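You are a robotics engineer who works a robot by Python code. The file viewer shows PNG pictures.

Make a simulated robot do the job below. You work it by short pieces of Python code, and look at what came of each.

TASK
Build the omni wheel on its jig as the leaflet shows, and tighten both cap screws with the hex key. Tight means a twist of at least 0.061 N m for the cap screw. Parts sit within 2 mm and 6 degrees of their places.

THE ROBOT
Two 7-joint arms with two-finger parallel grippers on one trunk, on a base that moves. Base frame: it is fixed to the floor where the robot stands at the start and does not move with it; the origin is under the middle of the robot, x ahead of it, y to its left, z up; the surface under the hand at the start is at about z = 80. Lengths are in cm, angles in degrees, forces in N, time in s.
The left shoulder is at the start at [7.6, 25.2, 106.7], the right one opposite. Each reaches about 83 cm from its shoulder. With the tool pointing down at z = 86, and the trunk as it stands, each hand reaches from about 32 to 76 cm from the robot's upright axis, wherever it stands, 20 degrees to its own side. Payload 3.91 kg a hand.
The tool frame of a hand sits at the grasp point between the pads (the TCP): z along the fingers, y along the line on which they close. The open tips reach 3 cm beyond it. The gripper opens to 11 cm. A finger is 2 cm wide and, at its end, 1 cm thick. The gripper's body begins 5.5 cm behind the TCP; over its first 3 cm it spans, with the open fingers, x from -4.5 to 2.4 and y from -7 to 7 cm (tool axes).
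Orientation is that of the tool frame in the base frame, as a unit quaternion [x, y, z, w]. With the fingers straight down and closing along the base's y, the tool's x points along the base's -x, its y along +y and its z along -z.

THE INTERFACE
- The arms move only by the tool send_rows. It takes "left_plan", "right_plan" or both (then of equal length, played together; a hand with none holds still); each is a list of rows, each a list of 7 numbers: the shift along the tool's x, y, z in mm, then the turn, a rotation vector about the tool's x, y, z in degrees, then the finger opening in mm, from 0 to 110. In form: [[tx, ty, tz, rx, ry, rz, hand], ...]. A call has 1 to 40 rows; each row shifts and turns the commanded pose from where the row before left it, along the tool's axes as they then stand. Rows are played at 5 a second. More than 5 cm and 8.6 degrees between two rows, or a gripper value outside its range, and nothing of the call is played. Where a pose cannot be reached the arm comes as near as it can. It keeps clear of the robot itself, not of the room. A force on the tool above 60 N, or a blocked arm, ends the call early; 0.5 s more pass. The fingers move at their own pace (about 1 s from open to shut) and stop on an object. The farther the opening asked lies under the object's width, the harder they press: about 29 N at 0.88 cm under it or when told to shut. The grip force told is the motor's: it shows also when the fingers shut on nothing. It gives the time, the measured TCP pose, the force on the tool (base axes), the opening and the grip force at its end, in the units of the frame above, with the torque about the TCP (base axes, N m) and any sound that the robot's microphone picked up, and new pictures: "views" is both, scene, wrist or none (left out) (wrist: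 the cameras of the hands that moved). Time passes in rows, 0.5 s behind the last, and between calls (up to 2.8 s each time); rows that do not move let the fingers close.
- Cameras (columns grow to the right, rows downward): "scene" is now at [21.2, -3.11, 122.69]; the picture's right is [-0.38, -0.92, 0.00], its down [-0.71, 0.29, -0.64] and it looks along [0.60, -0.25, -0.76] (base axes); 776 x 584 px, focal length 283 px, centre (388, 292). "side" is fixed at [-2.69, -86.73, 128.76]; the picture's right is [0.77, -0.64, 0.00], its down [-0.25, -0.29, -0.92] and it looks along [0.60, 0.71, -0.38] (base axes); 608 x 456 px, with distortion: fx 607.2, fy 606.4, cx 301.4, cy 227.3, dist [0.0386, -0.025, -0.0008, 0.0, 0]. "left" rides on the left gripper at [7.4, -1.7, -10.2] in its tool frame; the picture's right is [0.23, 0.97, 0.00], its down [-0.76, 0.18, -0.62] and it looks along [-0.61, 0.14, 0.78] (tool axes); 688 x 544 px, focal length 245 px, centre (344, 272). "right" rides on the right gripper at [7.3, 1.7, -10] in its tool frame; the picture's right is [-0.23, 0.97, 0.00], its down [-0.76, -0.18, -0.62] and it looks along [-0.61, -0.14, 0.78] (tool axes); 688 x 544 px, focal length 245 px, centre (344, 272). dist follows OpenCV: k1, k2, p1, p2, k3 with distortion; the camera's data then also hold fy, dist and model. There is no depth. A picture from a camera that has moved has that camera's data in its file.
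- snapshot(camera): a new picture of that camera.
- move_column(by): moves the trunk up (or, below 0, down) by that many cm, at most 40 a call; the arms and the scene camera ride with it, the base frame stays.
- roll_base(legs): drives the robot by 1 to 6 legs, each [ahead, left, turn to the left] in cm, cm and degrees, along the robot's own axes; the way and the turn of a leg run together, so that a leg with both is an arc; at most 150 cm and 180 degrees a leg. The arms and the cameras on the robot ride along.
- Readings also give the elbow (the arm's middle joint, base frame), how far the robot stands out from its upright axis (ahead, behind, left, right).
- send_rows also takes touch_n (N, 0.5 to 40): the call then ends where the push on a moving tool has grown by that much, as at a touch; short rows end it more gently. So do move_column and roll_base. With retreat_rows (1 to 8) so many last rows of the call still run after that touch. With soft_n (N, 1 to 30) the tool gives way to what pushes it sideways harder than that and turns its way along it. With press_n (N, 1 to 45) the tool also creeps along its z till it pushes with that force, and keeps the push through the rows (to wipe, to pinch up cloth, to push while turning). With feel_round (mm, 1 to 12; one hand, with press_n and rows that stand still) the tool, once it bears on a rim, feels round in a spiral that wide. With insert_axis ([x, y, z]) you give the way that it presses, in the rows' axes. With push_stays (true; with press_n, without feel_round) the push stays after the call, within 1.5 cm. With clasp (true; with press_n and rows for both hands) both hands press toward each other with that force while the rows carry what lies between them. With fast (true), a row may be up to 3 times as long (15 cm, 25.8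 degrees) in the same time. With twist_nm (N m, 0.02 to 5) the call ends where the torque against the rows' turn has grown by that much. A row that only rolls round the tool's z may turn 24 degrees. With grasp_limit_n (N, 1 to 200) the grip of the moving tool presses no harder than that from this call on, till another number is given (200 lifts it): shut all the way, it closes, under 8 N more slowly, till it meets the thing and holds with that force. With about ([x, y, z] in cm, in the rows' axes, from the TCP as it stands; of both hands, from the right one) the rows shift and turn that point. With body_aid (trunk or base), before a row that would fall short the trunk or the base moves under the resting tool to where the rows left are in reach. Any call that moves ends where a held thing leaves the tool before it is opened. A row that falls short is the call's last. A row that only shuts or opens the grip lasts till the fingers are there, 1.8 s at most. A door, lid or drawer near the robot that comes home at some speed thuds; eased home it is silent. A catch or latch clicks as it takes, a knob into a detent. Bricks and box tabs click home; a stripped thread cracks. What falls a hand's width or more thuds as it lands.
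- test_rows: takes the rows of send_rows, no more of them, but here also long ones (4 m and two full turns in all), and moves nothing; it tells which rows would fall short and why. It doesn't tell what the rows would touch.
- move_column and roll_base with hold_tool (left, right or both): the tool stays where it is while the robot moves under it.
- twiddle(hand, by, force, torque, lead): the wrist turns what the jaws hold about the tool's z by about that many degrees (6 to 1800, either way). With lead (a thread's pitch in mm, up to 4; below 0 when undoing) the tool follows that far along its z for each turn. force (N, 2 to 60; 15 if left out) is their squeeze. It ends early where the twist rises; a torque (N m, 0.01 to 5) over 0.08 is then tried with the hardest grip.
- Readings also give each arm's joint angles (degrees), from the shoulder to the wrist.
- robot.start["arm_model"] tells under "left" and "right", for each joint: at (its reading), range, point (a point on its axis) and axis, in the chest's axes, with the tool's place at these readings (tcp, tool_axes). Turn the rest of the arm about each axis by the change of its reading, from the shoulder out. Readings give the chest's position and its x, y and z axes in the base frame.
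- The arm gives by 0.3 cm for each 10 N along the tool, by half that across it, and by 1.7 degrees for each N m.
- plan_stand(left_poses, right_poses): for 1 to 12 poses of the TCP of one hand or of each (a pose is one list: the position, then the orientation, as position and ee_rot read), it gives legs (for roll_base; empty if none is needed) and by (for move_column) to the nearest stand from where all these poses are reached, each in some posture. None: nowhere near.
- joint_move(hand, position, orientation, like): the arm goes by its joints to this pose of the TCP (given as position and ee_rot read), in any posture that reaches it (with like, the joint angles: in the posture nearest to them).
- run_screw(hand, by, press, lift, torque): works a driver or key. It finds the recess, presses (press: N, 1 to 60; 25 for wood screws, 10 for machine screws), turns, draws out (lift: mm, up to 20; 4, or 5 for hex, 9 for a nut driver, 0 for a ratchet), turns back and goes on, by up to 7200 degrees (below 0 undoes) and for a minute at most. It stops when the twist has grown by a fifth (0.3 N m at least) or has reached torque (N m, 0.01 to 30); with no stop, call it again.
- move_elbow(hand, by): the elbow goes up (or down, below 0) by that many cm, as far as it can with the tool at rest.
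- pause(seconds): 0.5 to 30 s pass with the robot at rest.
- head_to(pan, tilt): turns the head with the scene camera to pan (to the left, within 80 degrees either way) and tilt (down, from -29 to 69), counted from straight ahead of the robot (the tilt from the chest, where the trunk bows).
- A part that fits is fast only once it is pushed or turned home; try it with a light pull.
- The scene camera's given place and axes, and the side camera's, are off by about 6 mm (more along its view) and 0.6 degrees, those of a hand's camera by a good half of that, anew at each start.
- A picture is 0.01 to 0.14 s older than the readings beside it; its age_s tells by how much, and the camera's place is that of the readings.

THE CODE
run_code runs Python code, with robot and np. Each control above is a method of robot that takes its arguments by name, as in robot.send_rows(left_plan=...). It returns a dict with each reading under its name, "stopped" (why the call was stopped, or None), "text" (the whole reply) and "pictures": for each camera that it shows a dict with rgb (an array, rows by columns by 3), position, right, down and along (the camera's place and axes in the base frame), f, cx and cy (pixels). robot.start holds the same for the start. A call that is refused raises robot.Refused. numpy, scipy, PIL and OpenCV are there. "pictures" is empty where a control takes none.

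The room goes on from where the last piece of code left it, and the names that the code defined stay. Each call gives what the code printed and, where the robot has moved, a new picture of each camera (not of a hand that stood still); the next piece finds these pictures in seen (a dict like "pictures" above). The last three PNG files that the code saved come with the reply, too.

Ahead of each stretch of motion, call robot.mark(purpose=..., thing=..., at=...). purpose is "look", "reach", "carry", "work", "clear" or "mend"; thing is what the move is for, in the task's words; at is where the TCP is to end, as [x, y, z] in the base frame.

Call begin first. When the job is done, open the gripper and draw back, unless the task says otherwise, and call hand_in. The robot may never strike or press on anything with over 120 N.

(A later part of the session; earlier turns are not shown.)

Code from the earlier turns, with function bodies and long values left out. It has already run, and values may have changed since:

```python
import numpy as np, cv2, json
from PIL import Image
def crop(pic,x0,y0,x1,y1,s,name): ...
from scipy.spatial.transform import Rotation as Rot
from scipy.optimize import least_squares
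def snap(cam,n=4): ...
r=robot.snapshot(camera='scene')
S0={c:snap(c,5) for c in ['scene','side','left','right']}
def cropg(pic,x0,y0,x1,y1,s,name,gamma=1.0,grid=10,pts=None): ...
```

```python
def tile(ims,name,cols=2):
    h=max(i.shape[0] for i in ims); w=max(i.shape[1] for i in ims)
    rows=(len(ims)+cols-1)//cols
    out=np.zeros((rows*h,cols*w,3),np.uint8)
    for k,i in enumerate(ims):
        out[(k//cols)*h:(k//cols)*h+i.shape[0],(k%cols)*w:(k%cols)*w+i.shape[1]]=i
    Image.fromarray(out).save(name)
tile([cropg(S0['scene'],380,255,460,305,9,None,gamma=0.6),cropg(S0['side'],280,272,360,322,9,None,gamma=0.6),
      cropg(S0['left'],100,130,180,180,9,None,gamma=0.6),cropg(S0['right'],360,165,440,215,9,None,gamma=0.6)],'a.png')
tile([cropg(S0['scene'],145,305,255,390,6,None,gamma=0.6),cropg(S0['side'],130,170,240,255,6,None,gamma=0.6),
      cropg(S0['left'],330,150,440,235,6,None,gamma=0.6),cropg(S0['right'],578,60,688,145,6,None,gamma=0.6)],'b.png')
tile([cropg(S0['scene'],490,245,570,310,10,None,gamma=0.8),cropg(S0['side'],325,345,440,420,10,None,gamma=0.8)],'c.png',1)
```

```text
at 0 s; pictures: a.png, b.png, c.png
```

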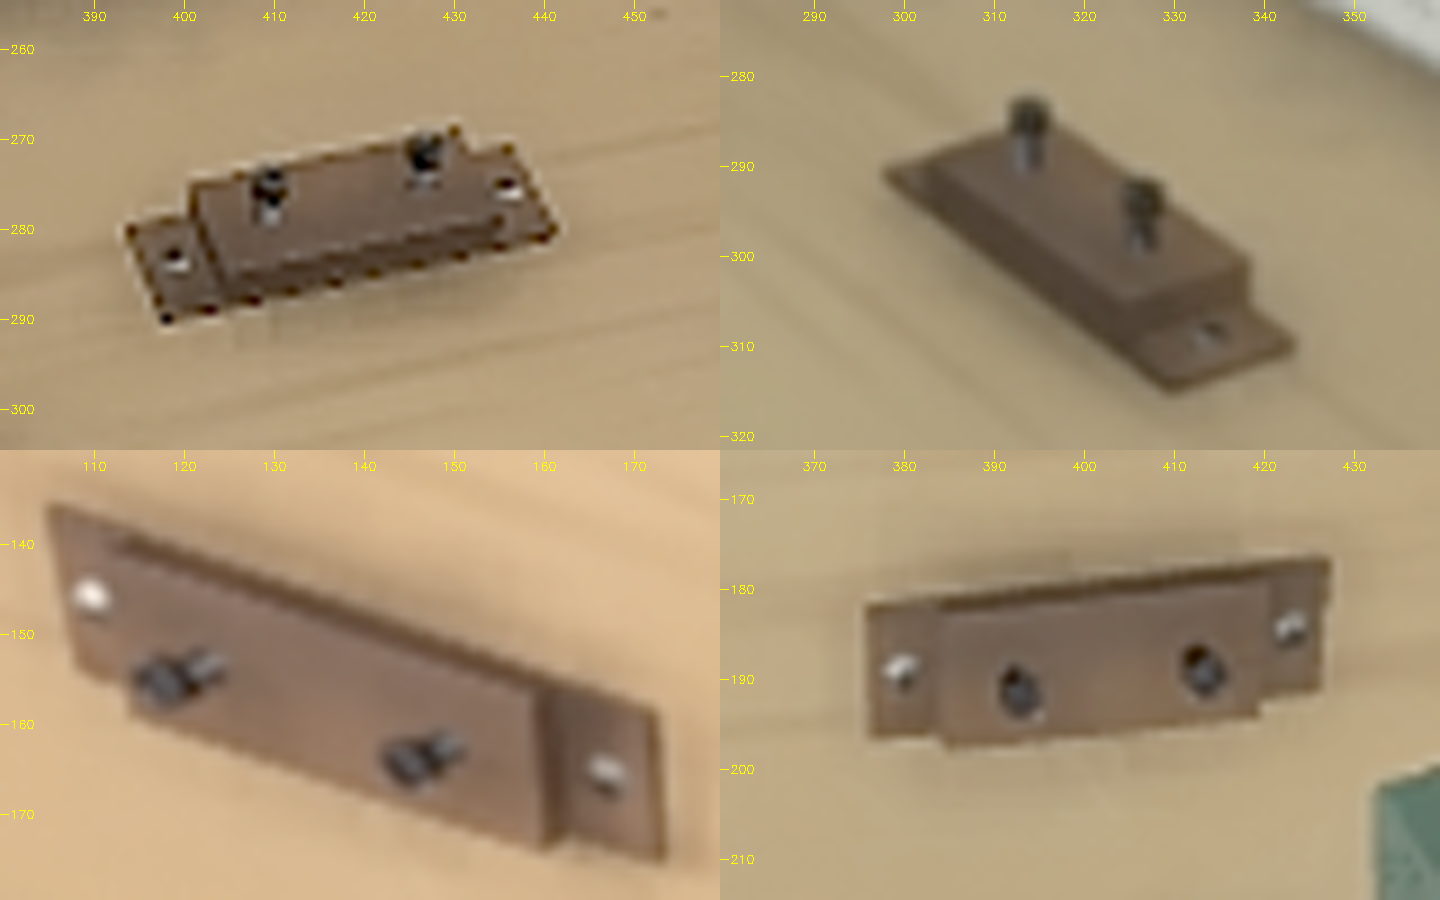

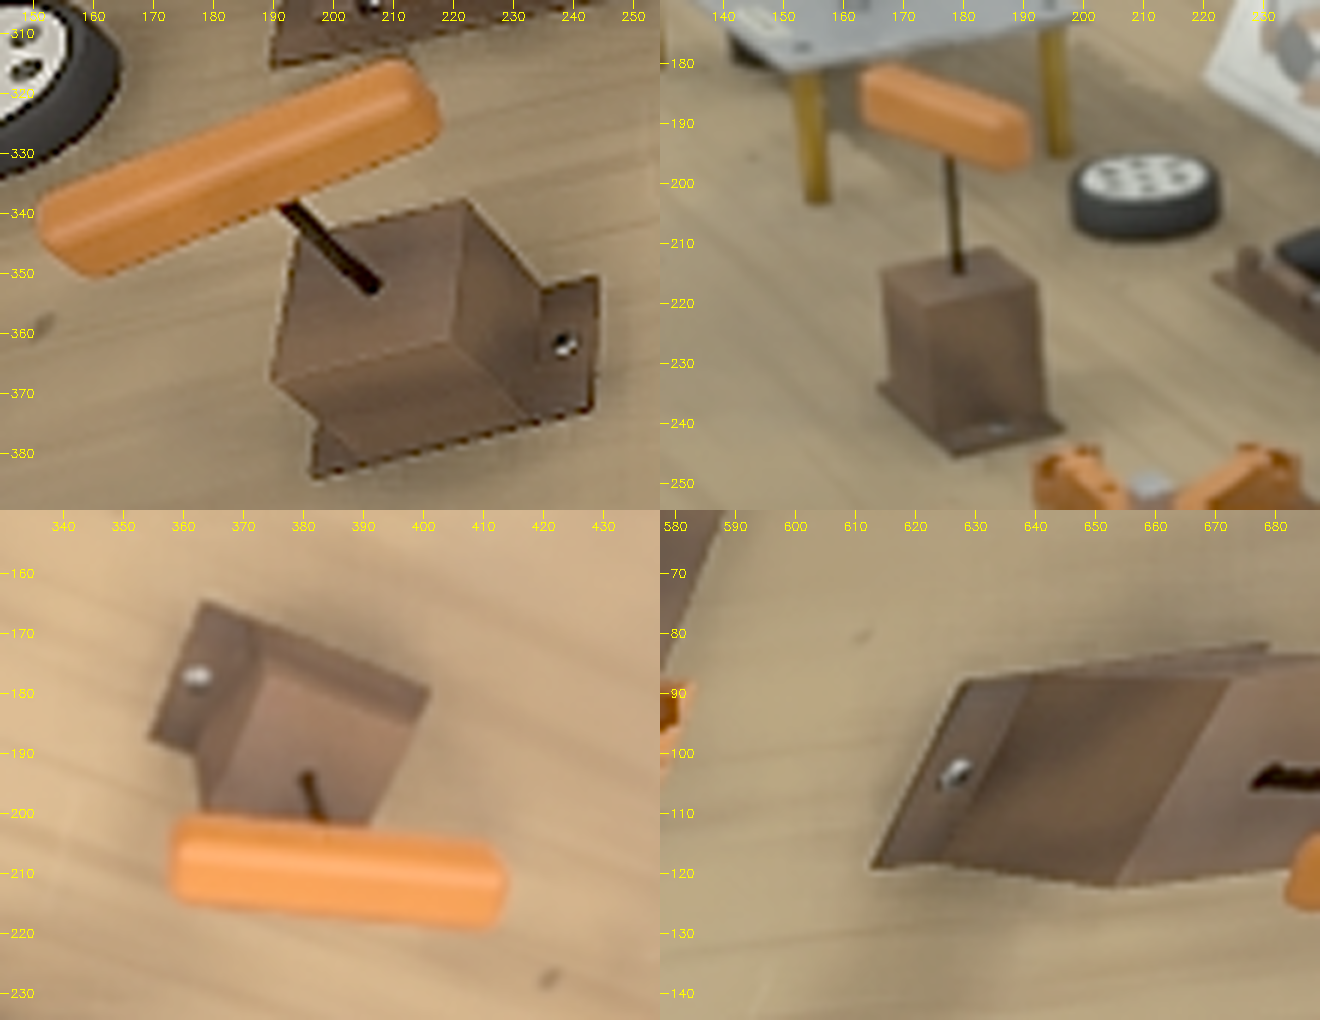

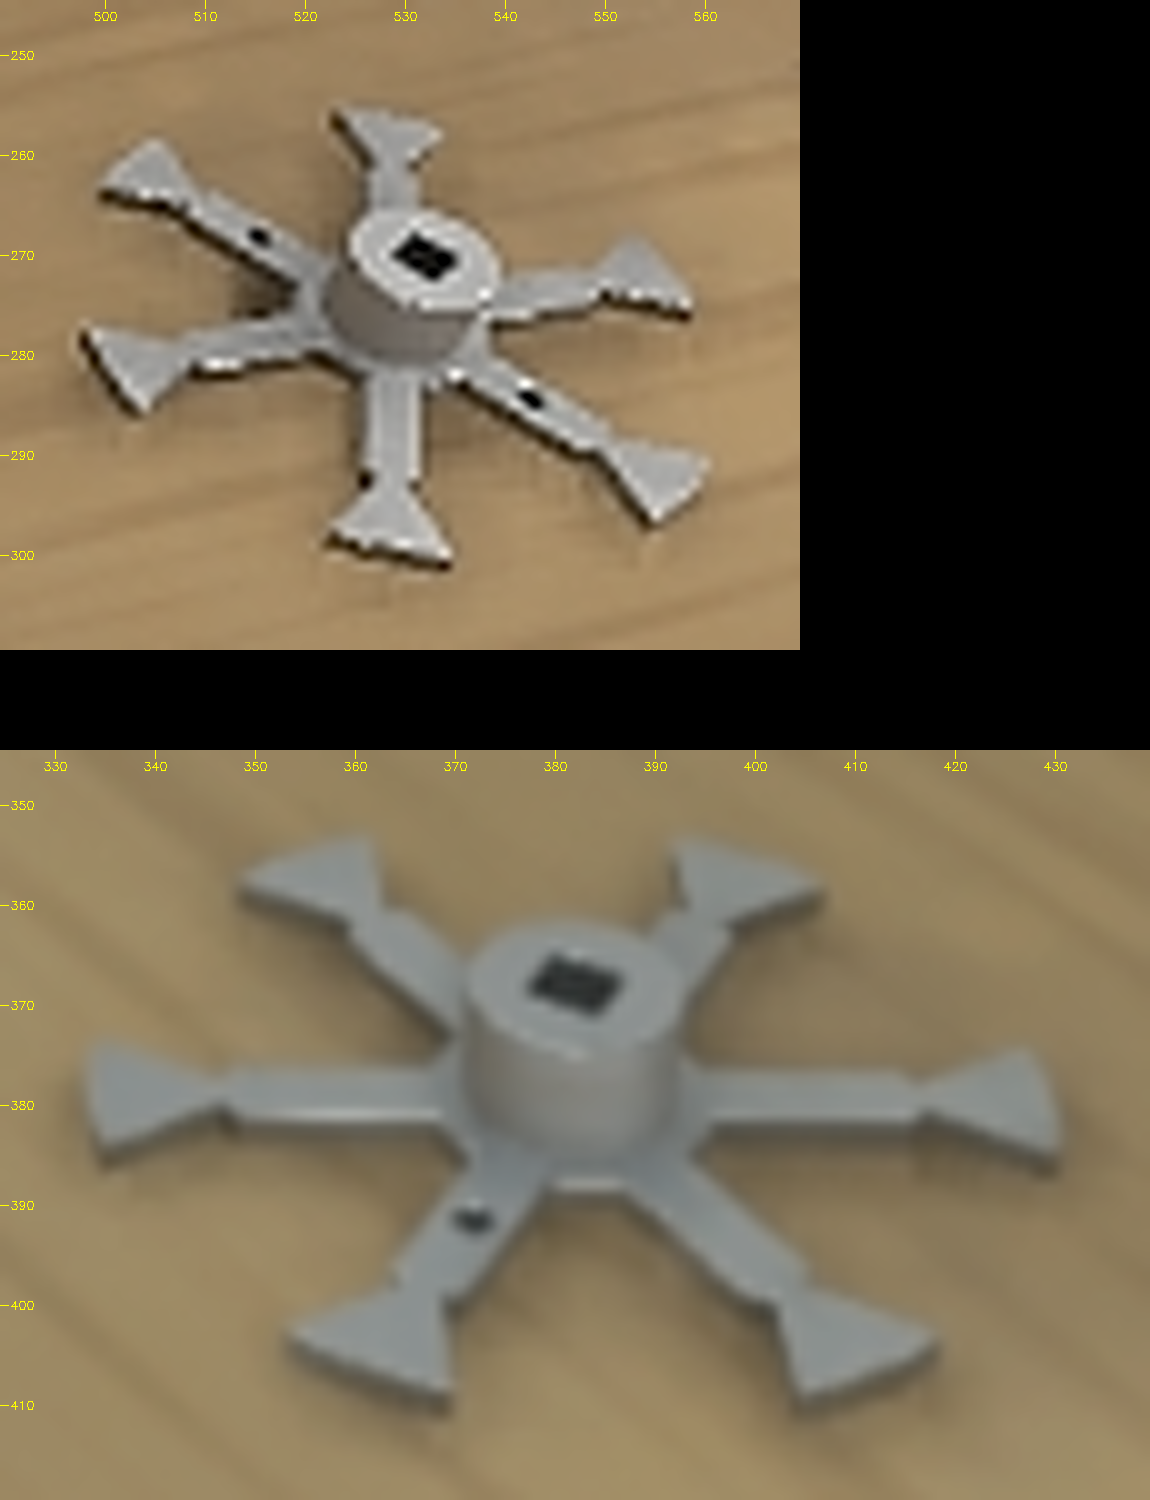

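```python
VIEWS={}; OBS=[]
def addview(name,pic,cam):
    Rc=np.array([pic['right'],pic['down'],pic['along']],float).T
    U,_,Vt=np.linalg.svd(Rc); Rc=U@Vt
    VIEWS[name]=dict(cam=cam,p=np.array(pic['position'],float),R=Rc,f=pic['f'],fy=pic.get('fy',pic['f']),cx=pic['cx'],cy=pic['cy'],dist=pic.get('dist',None),rgb=pic['rgb'])
CAL={c:np.zeros(6) for c in ['scene','side','left','right']}
def campose(v,cal=None):
    V=VIEWS[v]; c=(cal or CAL)[V['cam']]
    return V['p']+V['R']@c[:3], V['R']@Rot.from_rotvec(np.radians(c[3:6])).as_matrix()
def proj(v,X,cal=None):
    V=VIEWS[v]; p,Rc=campose(v,cal); q=(np.atleast_2d(X)-p)@Rc
    x=q[:,0]/q[:,2]; y=q[:,1]/q[:,2]
    if V['dist'] is not None:
        k1,k2,p1,p2,k3=V['dist']; r2=x*x+y*y; d=1+k1*r2+k2*r2*r2+k3*r2**3
        x,y=x*d+2*p1*x*y+p2*(r2+2*x*x), y*d+p1*(r2+2*y*y)+2*p2*x*y
    o=np.stack([V['f']*x+V['cx'],V['fy']*y+V['cy']],1)
    return o[0] if np.ndim(X)==1 else o
def ray(v,uv):
    V=VIEWS[v]; p,Rc=campose(v)
    x=(uv[0]-V['cx'])/V['f']; y=(uv[1]-V['cy'])/V['fy']
    if V['dist'] is not None:
        x,y=cv2.undistortPoints(np.array([[[x,y]]],float),np.eye(3),np.array(V['dist']))[0,0]
    d=Rc@np.array([x,y,1.]); return p,d/np.linalg.norm(d)
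def onz(v,uv,z):
    p,d=ray(v,uv); return p+d*(z-p[2])/d[2]
def tri(obs):
    A=np.zeros((3,3));b=np.zeros(3)
    for v,uv in obs:
        p,d=ray(v,uv); M=np.eye(3)-np.outer(d,d); A+=M;b+=M@p
    return np.linalg.solve(A,b)
def ob(v,x0,y0,s,**kw):
    for k,(X,Y) in kw.items(): OBS.append((v,k,np.array([x0+(X+.5)/s,y0+(Y+.5)/s])))
for c in S0: addview(c+'0',S0[c],c)
ob('scene0',285,295,9,jFL=(133,255),jFR=(774,111),jNR=(947,684),jNL=(194,888),hL=(318,417),hR=(666,335),post=(483,334),cFL=(72,224),cFR=(818,60),cNR=(1028,735),cNL=(130,978))
ob('left0',195,20,7,jNR=(145,185),jNL=(857,503),jFL=(699,1143),jFR=(118,934),hR=(258,692),hL=(583,821),post=(403,768),cNR=(82,68),cNL=(938,458),cFL=(742,1205),cFR=(66,968))
ob('right0',450,15,7,jNR=(273,260),jNL=(974,160),jFL=(696,906),jFR=(134,971),hR=(427,646),hL=(742,606),post=(622,630),cNR=(217,190),cNL=(1064,65),cFL=(722,955),cFR=(76,1027))
ob('side0',150,230,9,jNL=(131,333),jNR=(387,594),jFR=(1008,416),hL=(490,190),hR=(625,304),post=(555,186),cNL=(58,334),cNR=(365,655),cFR=(1094,437))
ob('scene0',380,255,9,sL=(176,260),sR=(507,187),capL=(270,188),capR=(425,152))
ob('side0',280,272,9,sR=(491,332),capL=(308,115),capR=(423,196))
ob('left0',100,130,9,sR=(91,146),sL=(606,323),capR=(163,232),capL=(408,314))
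ob('right0',360,165,9,sR=(181,221),sL=(571,179),capR=(299,243),capL=(484,222))
ob('scene0',185,250,9,rL=(100,467),rR=(1324,221),knot=(810,485),rNL=(46,597),rNR=(1378,322),rFR=(1338,136),rFL=(84,374))
ob('side0',215,195,11,rR=(906,657),knot=(383,505),rNR=(786,728),rFR=(1078,645),rNL=(76,234))
ob('left0',250,205,10,rL=(1217,582),knot=(607,187),rNL=(1313,473),rFL=(1195,694))
ob('right0',470,165,8,rR=(126,351),knot=(680,125),rNR=(116,233),rNL=(1364,103))
ob('scene0',145,305,6,kS=(565,345),kH=(374,288),kNL=(272,379),kNR=(452,339),kFR=(465,200))
ob('side0',130,170,6,kS=(337,429),kH=(299,271),kNL=(220,268),kNR=(272,305),kFR=(376,281))
ob('left0',330,150,6,kS=(197,168),kH=(306,266),kNR=(265,163),kNL=(415,215))
ob('right0',578,60,6,kS=(297,263),kH=(607,268),kNR=(571,170),kFR=(453,376))
ob('scene0',490,245,10,gF=(260,236),gN=(531,398),gT=(425,257))
ob('side0',325,345,10,gN=(472,471),gT=(575,236))
ob('right0',230,120,10,gN=(350,357),gF=(587,659),gT=(452,543))
PT={}
def BA(extra=None,verbose=True,sig=0.4):
    global CAL,PT
    names=sorted({k for v,k,u in OBS if sum(1 for o in OBS if o[1]==k)>1})
    cams=list(CAL)
    X0=[tri([(v,u) for v,k,u in OBS if k==n]) for n in names]
    x0=np.concatenate([np.concatenate([CAL[c] for c in cams]),np.ravel(X0)])
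    byv={}
    for v,k,u in OBS:
        if k in names: byv.setdefault(v,[]).append((names.index(k),u))
    def un(x): return {c:x[6*i:6*i+6] for i,c in enumerate(cams)}, x[6*len(cams):].reshape(-1,3)
    def res(x):
        cal,X=un(x); r=[]
        for v,l in byv.items():
            r.append(((proj(v,X[[i for i,u in l]],cal)-np.array([u for i,u in l]))/sig).ravel())
        for c in cams:
            k=1 if c in('scene','side') else 0.55
            r.append(cal[c]/(k*np.array([.35,.35,.5,.35,.35,.35])))
        if extra: r.append(extra(cal,dict(zip(names,X))))
        return np.concatenate(r)
    s=least_squares(res,x0,loss='soft_l1',f_scale=2)
    CAL,X=un(s.x); PT=dict(zip(names,X))
    if verbose:
        for c in cams: print(c,CAL[c].round(2))
        for v,l in byv.items():
            e=proj(v,X[[i for i,u in l]])-np.array([u for i,u in l]); print(v,'rms',np.sqrt((e**2).mean()).round(2),'worst',names[l[np.argmax(np.abs(e).max(1))][0]],np.abs(e).max().round(2))
    return s
def flat(cal,X):
    r=[]
    for g in (['jFL','jFR','jNL','jNR'],['cFL','cFR','cNL','cNR'],['sL','sR','rL','rR','kS'],['hL','hR'],['gF','gN']):
        z=np.array([X[k][2] for k in g]); r+=list((z-z.mean())/0.04)
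    return np.array(r)
np.set_printoptions(suppress=True,precision=3,linewidth=160)
BA(flat)
for k in PT: print(k,PT[k].round(2))
```

```text
scene [-0.92  0.26  1.07 -0.22 -0.08  0.24]
side [ 0.17  0.34 -0.24 -0.15 -0.28  0.06]
left [-0.26 -0.03 -0.13  0.06  0.04 -0.18]
right [ 0.15  0.03 -0.57  0.17  0.    0.26]
scene0 rms 0.18 worst kH 0.48
left0 rms 0.17 worst sR 0.65
right0 rms 0.14 worst cFR 0.54
side0 rms 0.26 worst kNR 1.12
cFL [54.45  2.27 80.48]
cFR [ 52.57 -12.6   80.5 ]
cNL [39.57  4.1  80.49]
cNR [ 37.76 -10.78  80.46]
capL [ 55.12 -20.78  81.7 ]
capR [ 54.7  -24.36  81.7 ]
gF [ 49.85 -42.57  79.93]
gN [ 44.15 -44.57  79.93]
gT [ 46.99 -43.57  81.61]
hL [46.45 -1.28 83.49]
hR [45.7  -7.25 83.49]
jFL [53.09  1.22 80.74]
jFR [ 51.52 -11.34  80.75]
jNL [40.55  2.79 80.73]
jNR [39.01 -9.75 80.74]
kFR [52.09 12.22 84.46]
kH [50.39 14.36 84.54]
kNL [48.62 16.53 84.55]
kNR [48.22 12.64 84.47]
kS [50.01 11.72 79.95]
knot [60.28  4.74 79.47]
post [46.07 -4.29 84.77]
rFL [68.99 18.64 79.92]
rFR [65.76 -8.21 79.66]
rL [66.04 18.24 79.96]
rNL [63.17 19.37 79.69]
rNR [59.9  -7.48 79.58]
rR [62.84 -7.13 79.96]
sL [ 55.32 -18.7   79.96]
sR [ 54.35 -26.48  79.98]
at 0 s; pictures: none, as the robot has not moved
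```

```python
ST=robot.start
def pose(h,st=None):
    st=st or ST
    return np.array(st[h+'_position'],float),Rot.from_quat(st[h+'_ee_rot']).as_matrix()
def fingerpts(h,st=None):
    st=st or ST
    p,R=pose(h,st); w=st[h+'_grip_width']/2
    L=[[x,s*(w+t),3] for s in(-1,1) for t in (0,1) for x in(-1,1)]
    return p+np.array(L)@R.T
fl=fingerpts('left'); fr=fingerpts('right')
tile([cropg(S0['left'],165,195,275,305,6,None,gamma=0.8,pts=proj('left0',fl)),cropg(S0['left'],420,235,530,345,6,None,gamma=0.8,pts=proj('left0',fl)),
      cropg(S0['right'],175,230,285,340,6,None,gamma=0.7,pts=proj('right0',fr)),cropg(S0['right'],425,190,535,300,6,None,gamma=0.7,pts=proj('right0',fr))],'a.png')
tile([cropg(S0['scene'],160,130,270,240,6,None,gamma=0.7,pts=proj('scene0',fl)),cropg(S0['scene'],0,170,110,280,6,None,gamma=0.7,pts=proj('scene0',fl)),
      cropg(S0['scene'],470,30,580,140,6,None,gamma=0.6,pts=proj('scene0',fr)),cropg(S0['scene'],575,15,685,125,6,None,gamma=0.6,pts=proj('scene0',fr))],'b.png')
cropg(S0['side'],130,40,370,155,6,'c.png',gamma=0.7,pts=np.vstack([proj('side0',fl),proj('side0',fr)]))
```

```text
at 0 s; pictures: a.png, b.png, c.png
```

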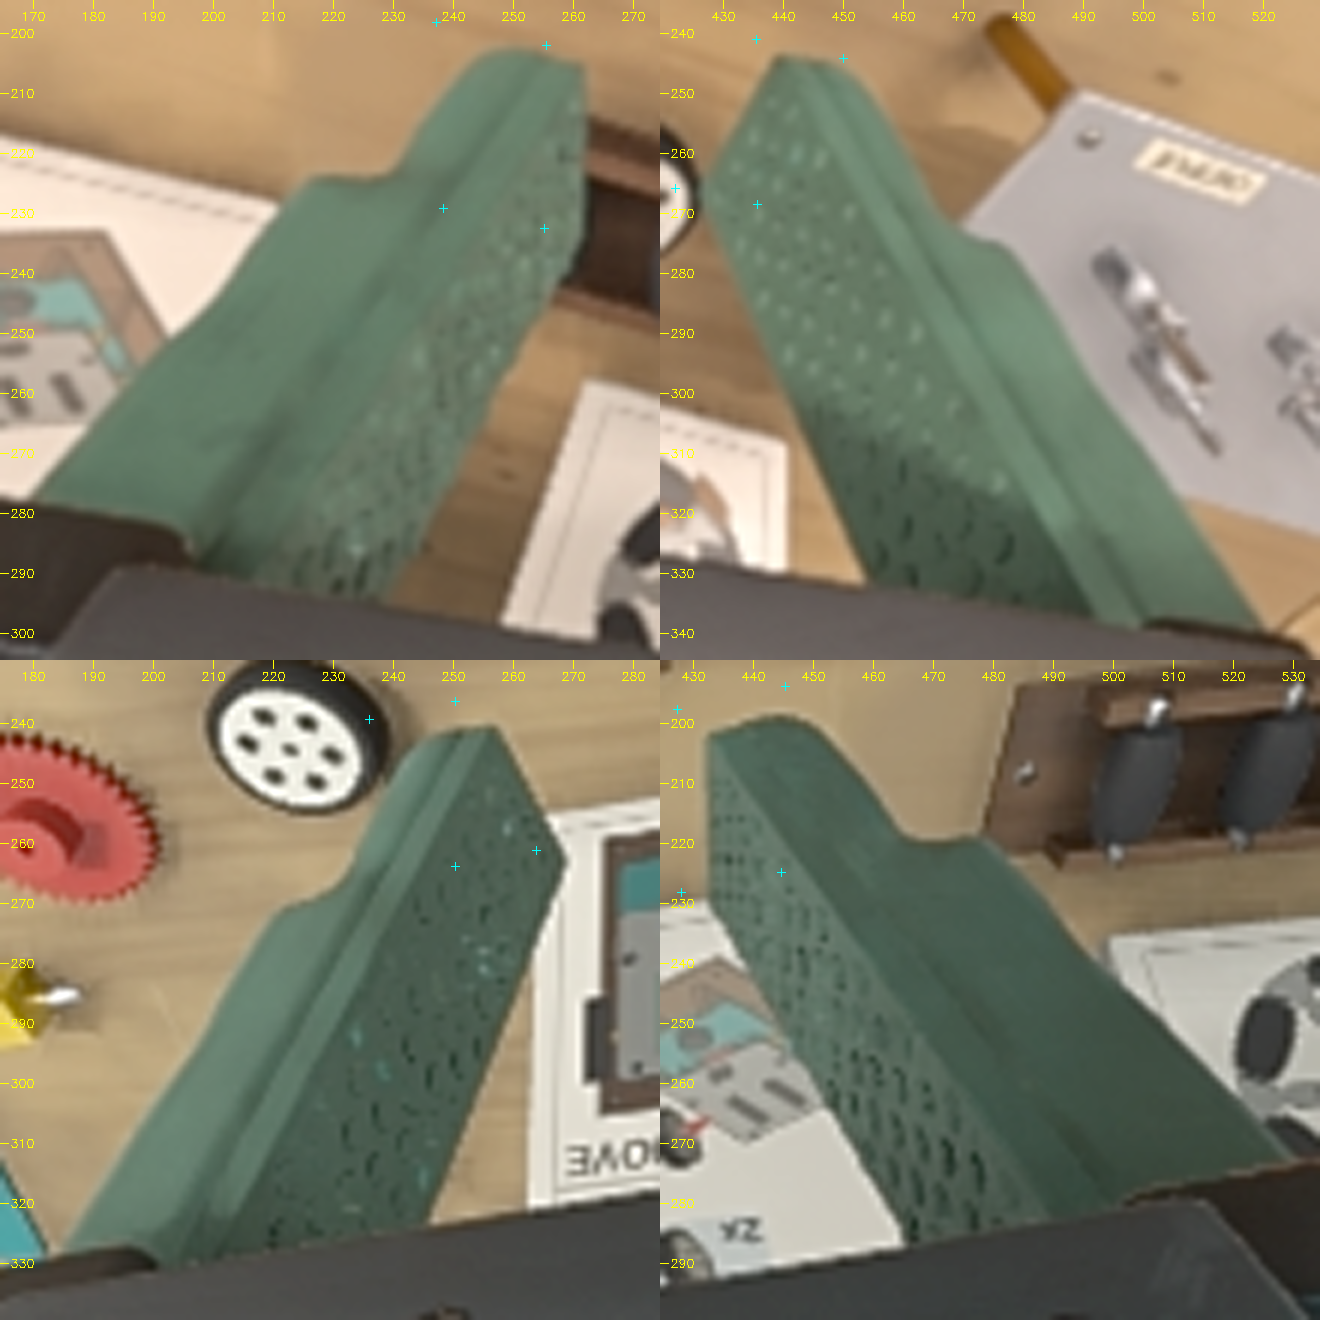

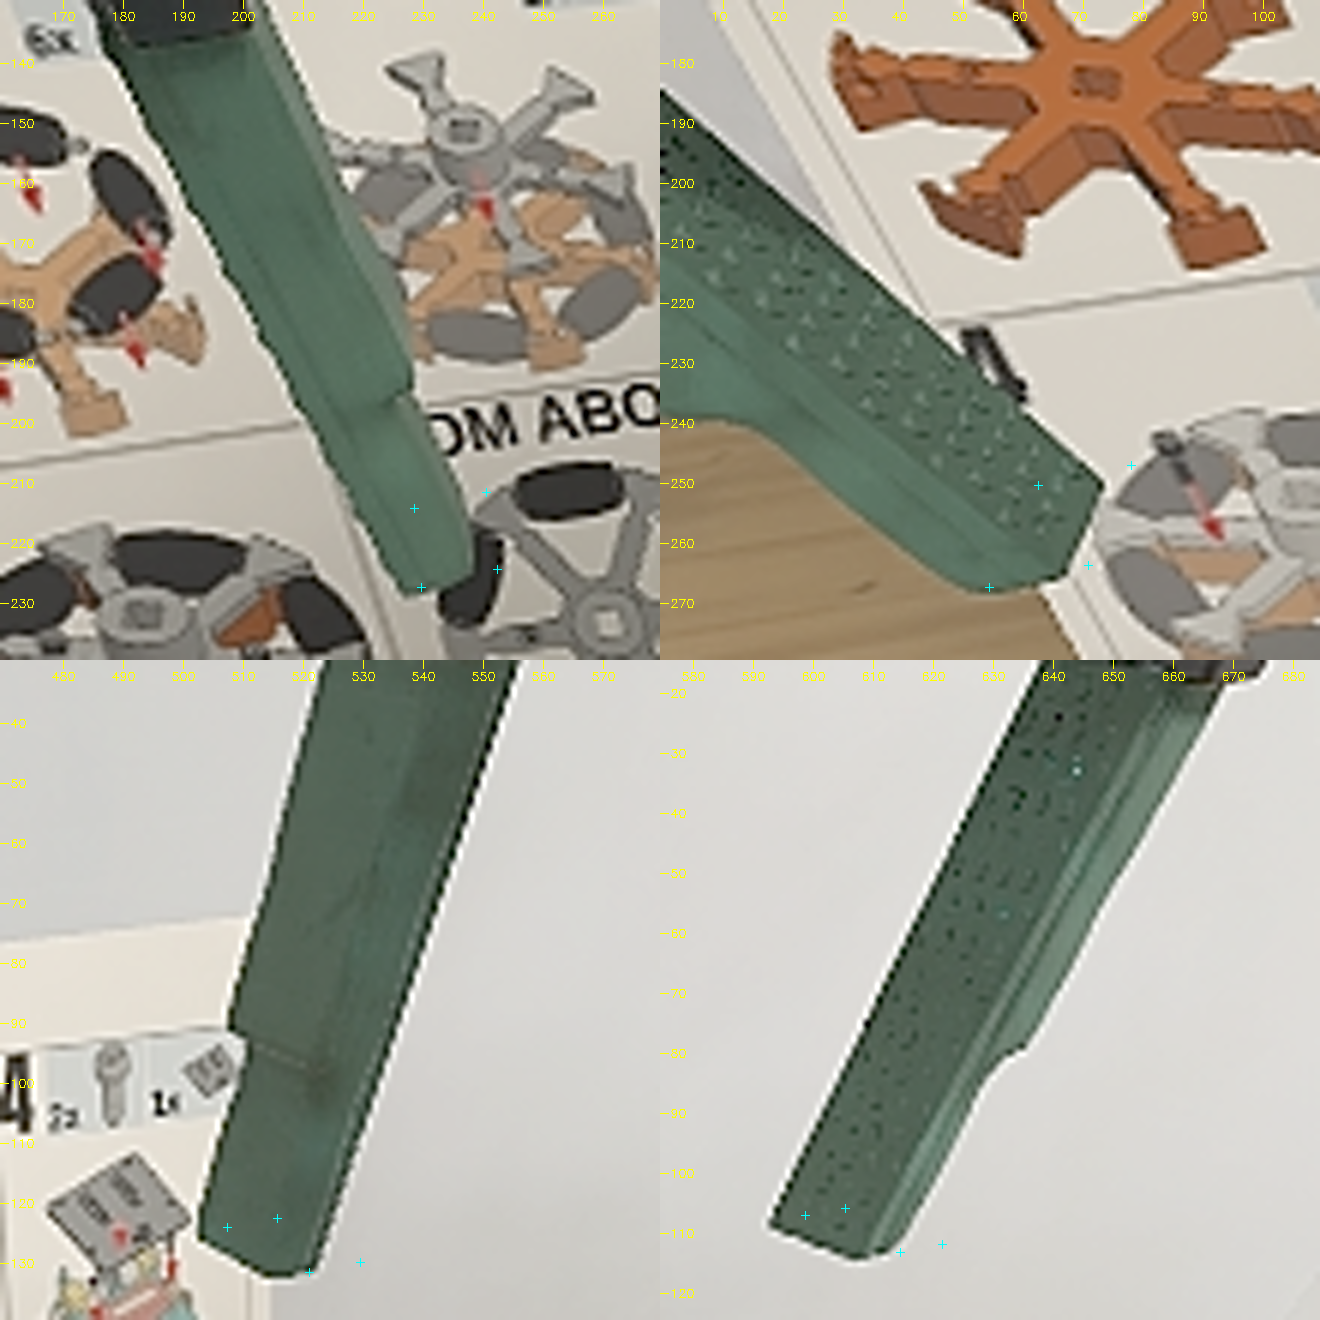

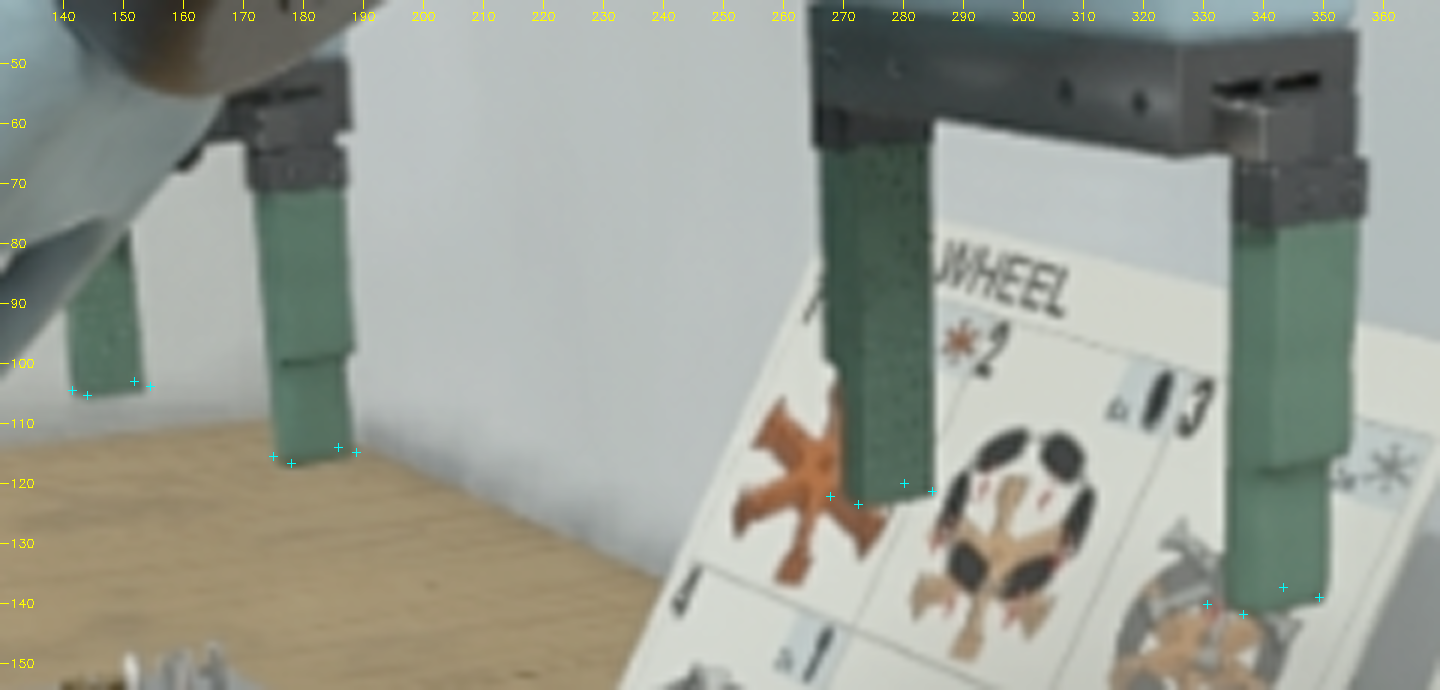

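```python
FO=[]
def fob(v,x0,y0,s,h,sy,sx,X,Y,sig=0.7,st=None):
    st=st or ST
    p,R=pose(h,st); FO.append((v,p,R,st[h+'_grip_width']/2,sy,sx,np.array([x0+(X+.5)/s,y0+(Y+.5)/s]),sig))
fob('left0',165,195,6,'left',-1,1,584,64);fob('left0',165,195,6,'left',-1,-1,585,245,1.2)
fob('left0',420,235,6,'left',1,1,118,56);fob('left0',420,235,6,'left',1,-1,42,190)
fob('right0',175,230,6,'right',-1,1,495,66);fob('right0',175,230,6,'right',-1,-1,568,202)
fob('right0',425,190,6,'right',1,1,46,73);fob('right0',425,190,6,'right',1,-1,49,250,1.2)
fob('scene0',0,170,6,'left',1,-1,445,487);fob('scene0',0,170,6,'left',1,1,406,575)
fob('scene0',160,130,6,'left',-1,1,408,594,1.2)
fob('scene0',575,15,6,'right',-1,-1,108,565);fob('scene0',575,15,6,'right',-1,1,192,600,1.2);fob('scene0',470,30,6,'right',1,1,317,612,1.2)
fob('side0',130,40,6,'right',1,1,860,506,1.2);fob('side0',130,40,6,'right',1,-1,935,495);fob('side0',130,40,6,'right',-1,1,1227,607)
fob('side0',130,40,6,'left',1,-1,146,391);fob('side0',130,40,6,'left',-1,1,276,458)
FG=np.array([1.0,0.0,3.0])
def BA(extra=None,verbose=True,sig=0.35):
    global CAL,PT,FG,COV
    names=sorted({k for v,k,u in OBS if sum(1 for o in OBS if o[1]==k)>1})
    cams=list(CAL); nc=6*len(cams)
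    X0=[tri([(v,u) for v,k,u in OBS if k==n]) for n in names]
    x0=np.concatenate([np.concatenate([CAL[c] for c in cams]),FG,np.ravel(X0)])
    byv={}
    for v,k,u in OBS:
        if k in names: byv.setdefault(v,[]).append((names.index(k),u))
    def un(x): return {c:x[6*i:6*i+6] for i,c in enumerate(cams)}, x[nc:nc+3], x[nc+3:].reshape(-1,3)
    rob=lambda r: np.sign(r)*np.sqrt(8*(np.sqrt(1+r*r/4)-1))
    def fres(cal,fg): return np.array([(proj(v,p+R@np.array([sx*fg[0],sy*(w+fg[1]),fg[2]]),cal)-u)/sg for v,p,R,w,sy,sx,u,sg in FO])
    def res(x):
        cal,fg,X=un(x); r=[]
        for v,l in byv.items():
            r.append(rob(((proj(v,X[[i for i,u in l]],cal)-np.array([u for i,u in l]))/VIEWS[v].get('sig',sig)).ravel()))
        for c in cams:
            k=0.55 if c in('left','right') else 1
            r.append(cal[c]/(k*np.array([.45,.45,.7,.4,.4,.4])))
        r.append(rob(fres(cal,fg).ravel())); r.append((fg-[1,0,3])/0.06)
        if extra: r.append(extra(cal,dict(zip(names,X))))
        return np.concatenate(r)
    s=least_squares(res,x0)
    CAL,FG,X=un(s.x); PT=dict(zip(names,X)); sd=np.sqrt(np.diag(np.linalg.inv(s.jac.T@s.jac)))
    if verbose:
        for i,c in enumerate(cams): print(c,CAL[c].round(2),'+-',sd[6*i:6*i+6].round(2))
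        print('FG',FG,'finger rms',np.sqrt((fres(CAL,FG)**2).mean()).round(2),'post sd',sd[nc+3+3*names.index('post'):][:3])
        for v,l in byv.items():
            e=proj(v,X[[i for i,u in l]])-np.array([u for i,u in l]); print(v,len(l),'rms',np.sqrt((e**2).mean()).round(2),'mean',e.mean(0).round(2),'worst',names[l[np.argmax(np.abs(e).max(1))][0]],np.abs(e).max().round(2))
    return s
s=BA(flat)
for k in PT: print(k,PT[k].round(2))
print(np.linalg.norm(PT['hL']-PT['hR']),np.linalg.norm(PT['cFL']-PT['cFR']),np.linalg.norm(PT['cNR']-PT['cFR']))
```

```text
scene [-0.59  0.14  0.82 -0.28  0.08  0.41] +- [0.09 0.08 0.06 0.13 0.11 0.07]
side [-0.29  0.32 -0.25 -0.07 -0.11  0.13] +- [0.15 0.16 0.22 0.1  0.1  0.1 ]
left [-0.58 -0.11 -0.51  0.15 -0.09  0.  ] +- [0.04 0.06 0.08 0.13 0.1  0.08]
right [-0.19 -0.14 -0.93  0.17 -0.07  0.48] +- [0.04 0.05 0.08 0.12 0.09 0.06]
FG [0.957 0.077 3.008] finger rms 0.55 post sd [0.063 0.036 0.102]
scene0 30 rms 0.18 mean [0. 0.] worst kH 0.48
left0 23 rms 0.17 mean [0.   0.01] worst sR 0.62
right0 26 rms 0.15 mean [0.01 0.  ] worst cFR 0.48
side0 24 rms 0.25 mean [-0.02  0.  ] worst kNR 1.14
cFL [54.06  1.84 80.94]
cFR [ 52.14 -12.95  80.96]
cNL [39.27  3.71 80.95]
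cNR [ 37.41 -11.08  80.91]
capL [ 54.64 -21.09  82.15]
capR [ 54.2  -24.65  82.15]
gF [ 49.3  -42.73  80.4 ]
gN [ 43.63 -44.69  80.4 ]
gT [ 46.45 -43.71  82.07]
hL [46.09 -1.66 83.93]
hR [45.33 -7.6  83.93]
jFL [52.71  0.8  81.2 ]
jFR [ 51.1  -11.68  81.21]
jNL [40.24  2.41 81.18]
jNR [ 38.66 -10.07  81.2 ]
kFR [51.76 11.74 84.91]
kH [50.07 13.87 84.99]
kNL [48.32 16.04 84.99]
kNR [47.91 12.18 84.92]
kS [49.68 11.26 80.42]
knot [59.86  4.27 79.95]
post [45.71 -4.65 85.2 ]
rFL [68.51 18.03 80.45]
rFR [65.24 -8.63 80.14]
rL [65.63 17.67 80.43]
rNL [62.77 18.79 80.19]
rNR [59.44 -7.89 80.06]
rR [62.36 -7.54 80.43]
sL [ 54.84 -19.02  80.42]
sR [ 53.84 -26.75  80.44]
5.991113023691247 14.912833939472492 14.839692084291004
at 0 s; pictures: none, as the robot has not moved
```

```python
def rect(v,c,z,half,res=0.02,gamma=1.0,ang=0,grid=1.0,pts=None,segs=None):
    # top view: picture up = +x (turned by ang), left = +y
    hx,hy=(half,half) if np.isscalar(half) else half
    nx=int(2*hx/res); ny=int(2*hy/res)
    a=hx-(np.arange(nx)+.5)*res; b=hy-(np.arange(ny)+.5)*res
    A,B=np.meshgrid(a,b,indexing='ij'); ca,sa=np.cos(np.radians(ang)),np.sin(np.radians(ang))
    X=np.stack([c[0]+A*ca-B*sa,c[1]+A*sa+B*ca,np.full_like(A,z)],-1).reshape(-1,3)
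    uv=(proj(v,X)-0.5).reshape(nx,ny,2).astype(np.float32)
    im=cv2.remap(VIEWS[v]['rgb'],uv[...,0],uv[...,1],cv2.INTER_CUBIC)
    im=np.ascontiguousarray((255*(im/255.)**gamma).astype(np.uint8))
    if grid:
        for t in np.arange(-int(hx/grid),int(hx/grid)+1)*grid:
            Y=int((hx-t)/res); cv2.line(im,(0,Y),(8,Y),(255,255,0),1); cv2.putText(im,'%g'%t,(10,Y+4),0,0.4,(255,255,0),1)
        for t in np.arange(-int(hy/grid),int(hy/grid)+1)*grid:
            Xx=int((hy-t)/res); cv2.line(im,(Xx,0),(Xx,8),(255,255,0),1); cv2.putText(im,'%g'%t,(Xx-6,20),0,0.4,(255,255,0),1)
    def tp(p):
        d=np.array(p[:2])-np.array(c[:2]); return (int(round((hy-(-d[0]*sa+d[1]*ca))/res-.5)),int(round((hx-(d[0]*ca+d[1]*sa))/res-.5)))
    if pts is not None:
        for p in pts: cv2.drawMarker(im,tp(p),(0,255,255),cv2.MARKER_CROSS,9,1)
    if segs is not None:
        for p,q in segs: cv2.line(im,tp(p),tp(q),(0,255,255),1)
    return im
C=(PT['hL']+PT['hR'])/2; d=PT['hL']-PT['hR']; JA=np.degrees(np.arctan2(d[1],d[0]))-90; print(C,JA)
tile([rect(v,C,C[2],7,ang=JA) for v in ['scene0','left0','right0']]+[rect('right0',PT['gT'],PT['gN'][2],7,ang=19.1-90)],'a.png')
RC=(PT['rL']+PT['rR'])/2; d=PT['rL']-PT['rR']; RA=np.degrees(np.arctan2(d[1],d[0]))-90; print(RC,RA)
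def px(x0,y0,s,X,Y): return np.array([x0+(X+.5)/s,y0+(Y+.5)/s])
sc=[(1188,203),(1002,237),(812,272),(620,311),(421,351),(217,391)]
ri=[(275,368),(452,350),(634,331),(808,315),(993,297),(1176,277)]
sd_=[(832,533),(703,450),(600,376),(487,308),(385,243),(293,180)]
lf=[None,(296,346),(512,410),(708,476),(908,538),(1096,590)]
for i in range(6):
    o=[('scene0',px(185,250,9,*sc[i])),('right0',px(470,165,8,*ri[i])),('side0',px(215,195,11,*sd_[i]))]
    if lf[i]: o.append(('left0',px(250,205,10,*lf[i])))
    X=tri(o); print(i,X,[np.round(proj(v,X)-u,1) for v,u in o])
tile([rect(v,RC,81.9,(4,14),ang=RA,gamma=0.6) for v in ['scene0','left0','right0']],'b.png',1)
```

```text
[45.71  -4.632 83.931] -7.370297750693098
[63.996  5.063 80.433] -7.397718586189825
0 [62.924 -4.779 81.657] [array([-0.2,  0.2]), array([-0.5,  0.1]), array([-0.1, -0.3])]
1 [63.329 -0.818 81.803] [array([-0.2,  0.3]), array([ 0.1, -0. ]), array([ 0.4, -0.3]), array([-0.2, -0.3])]
2 [63.908  3.154 81.771] [array([-0.4,  0.5]), array([-0.4,  0.4]), array([-0.2, -0.1]), array([-0.4,  0.1])]
3 [64.37   7.009 81.817] [array([-0.2,  0.3]), array([0.2, 0.1]), array([ 0.4, -0.2]), array([-0.1, -0.5])]
4 [64.904 11.    81.791] [array([-0.5,  0.2]), array([0. , 0.2]), array([ 0.4, -0.3]), array([-0.2, -0.6])]
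5 [65.384 14.89  81.787] [array([-0.3,  0.3]), array([-0. ,  0.3]), array([ 0. , -0.1]), array([-0.3, -0.2])]
at 0 s; pictures: a.png, b.png
```

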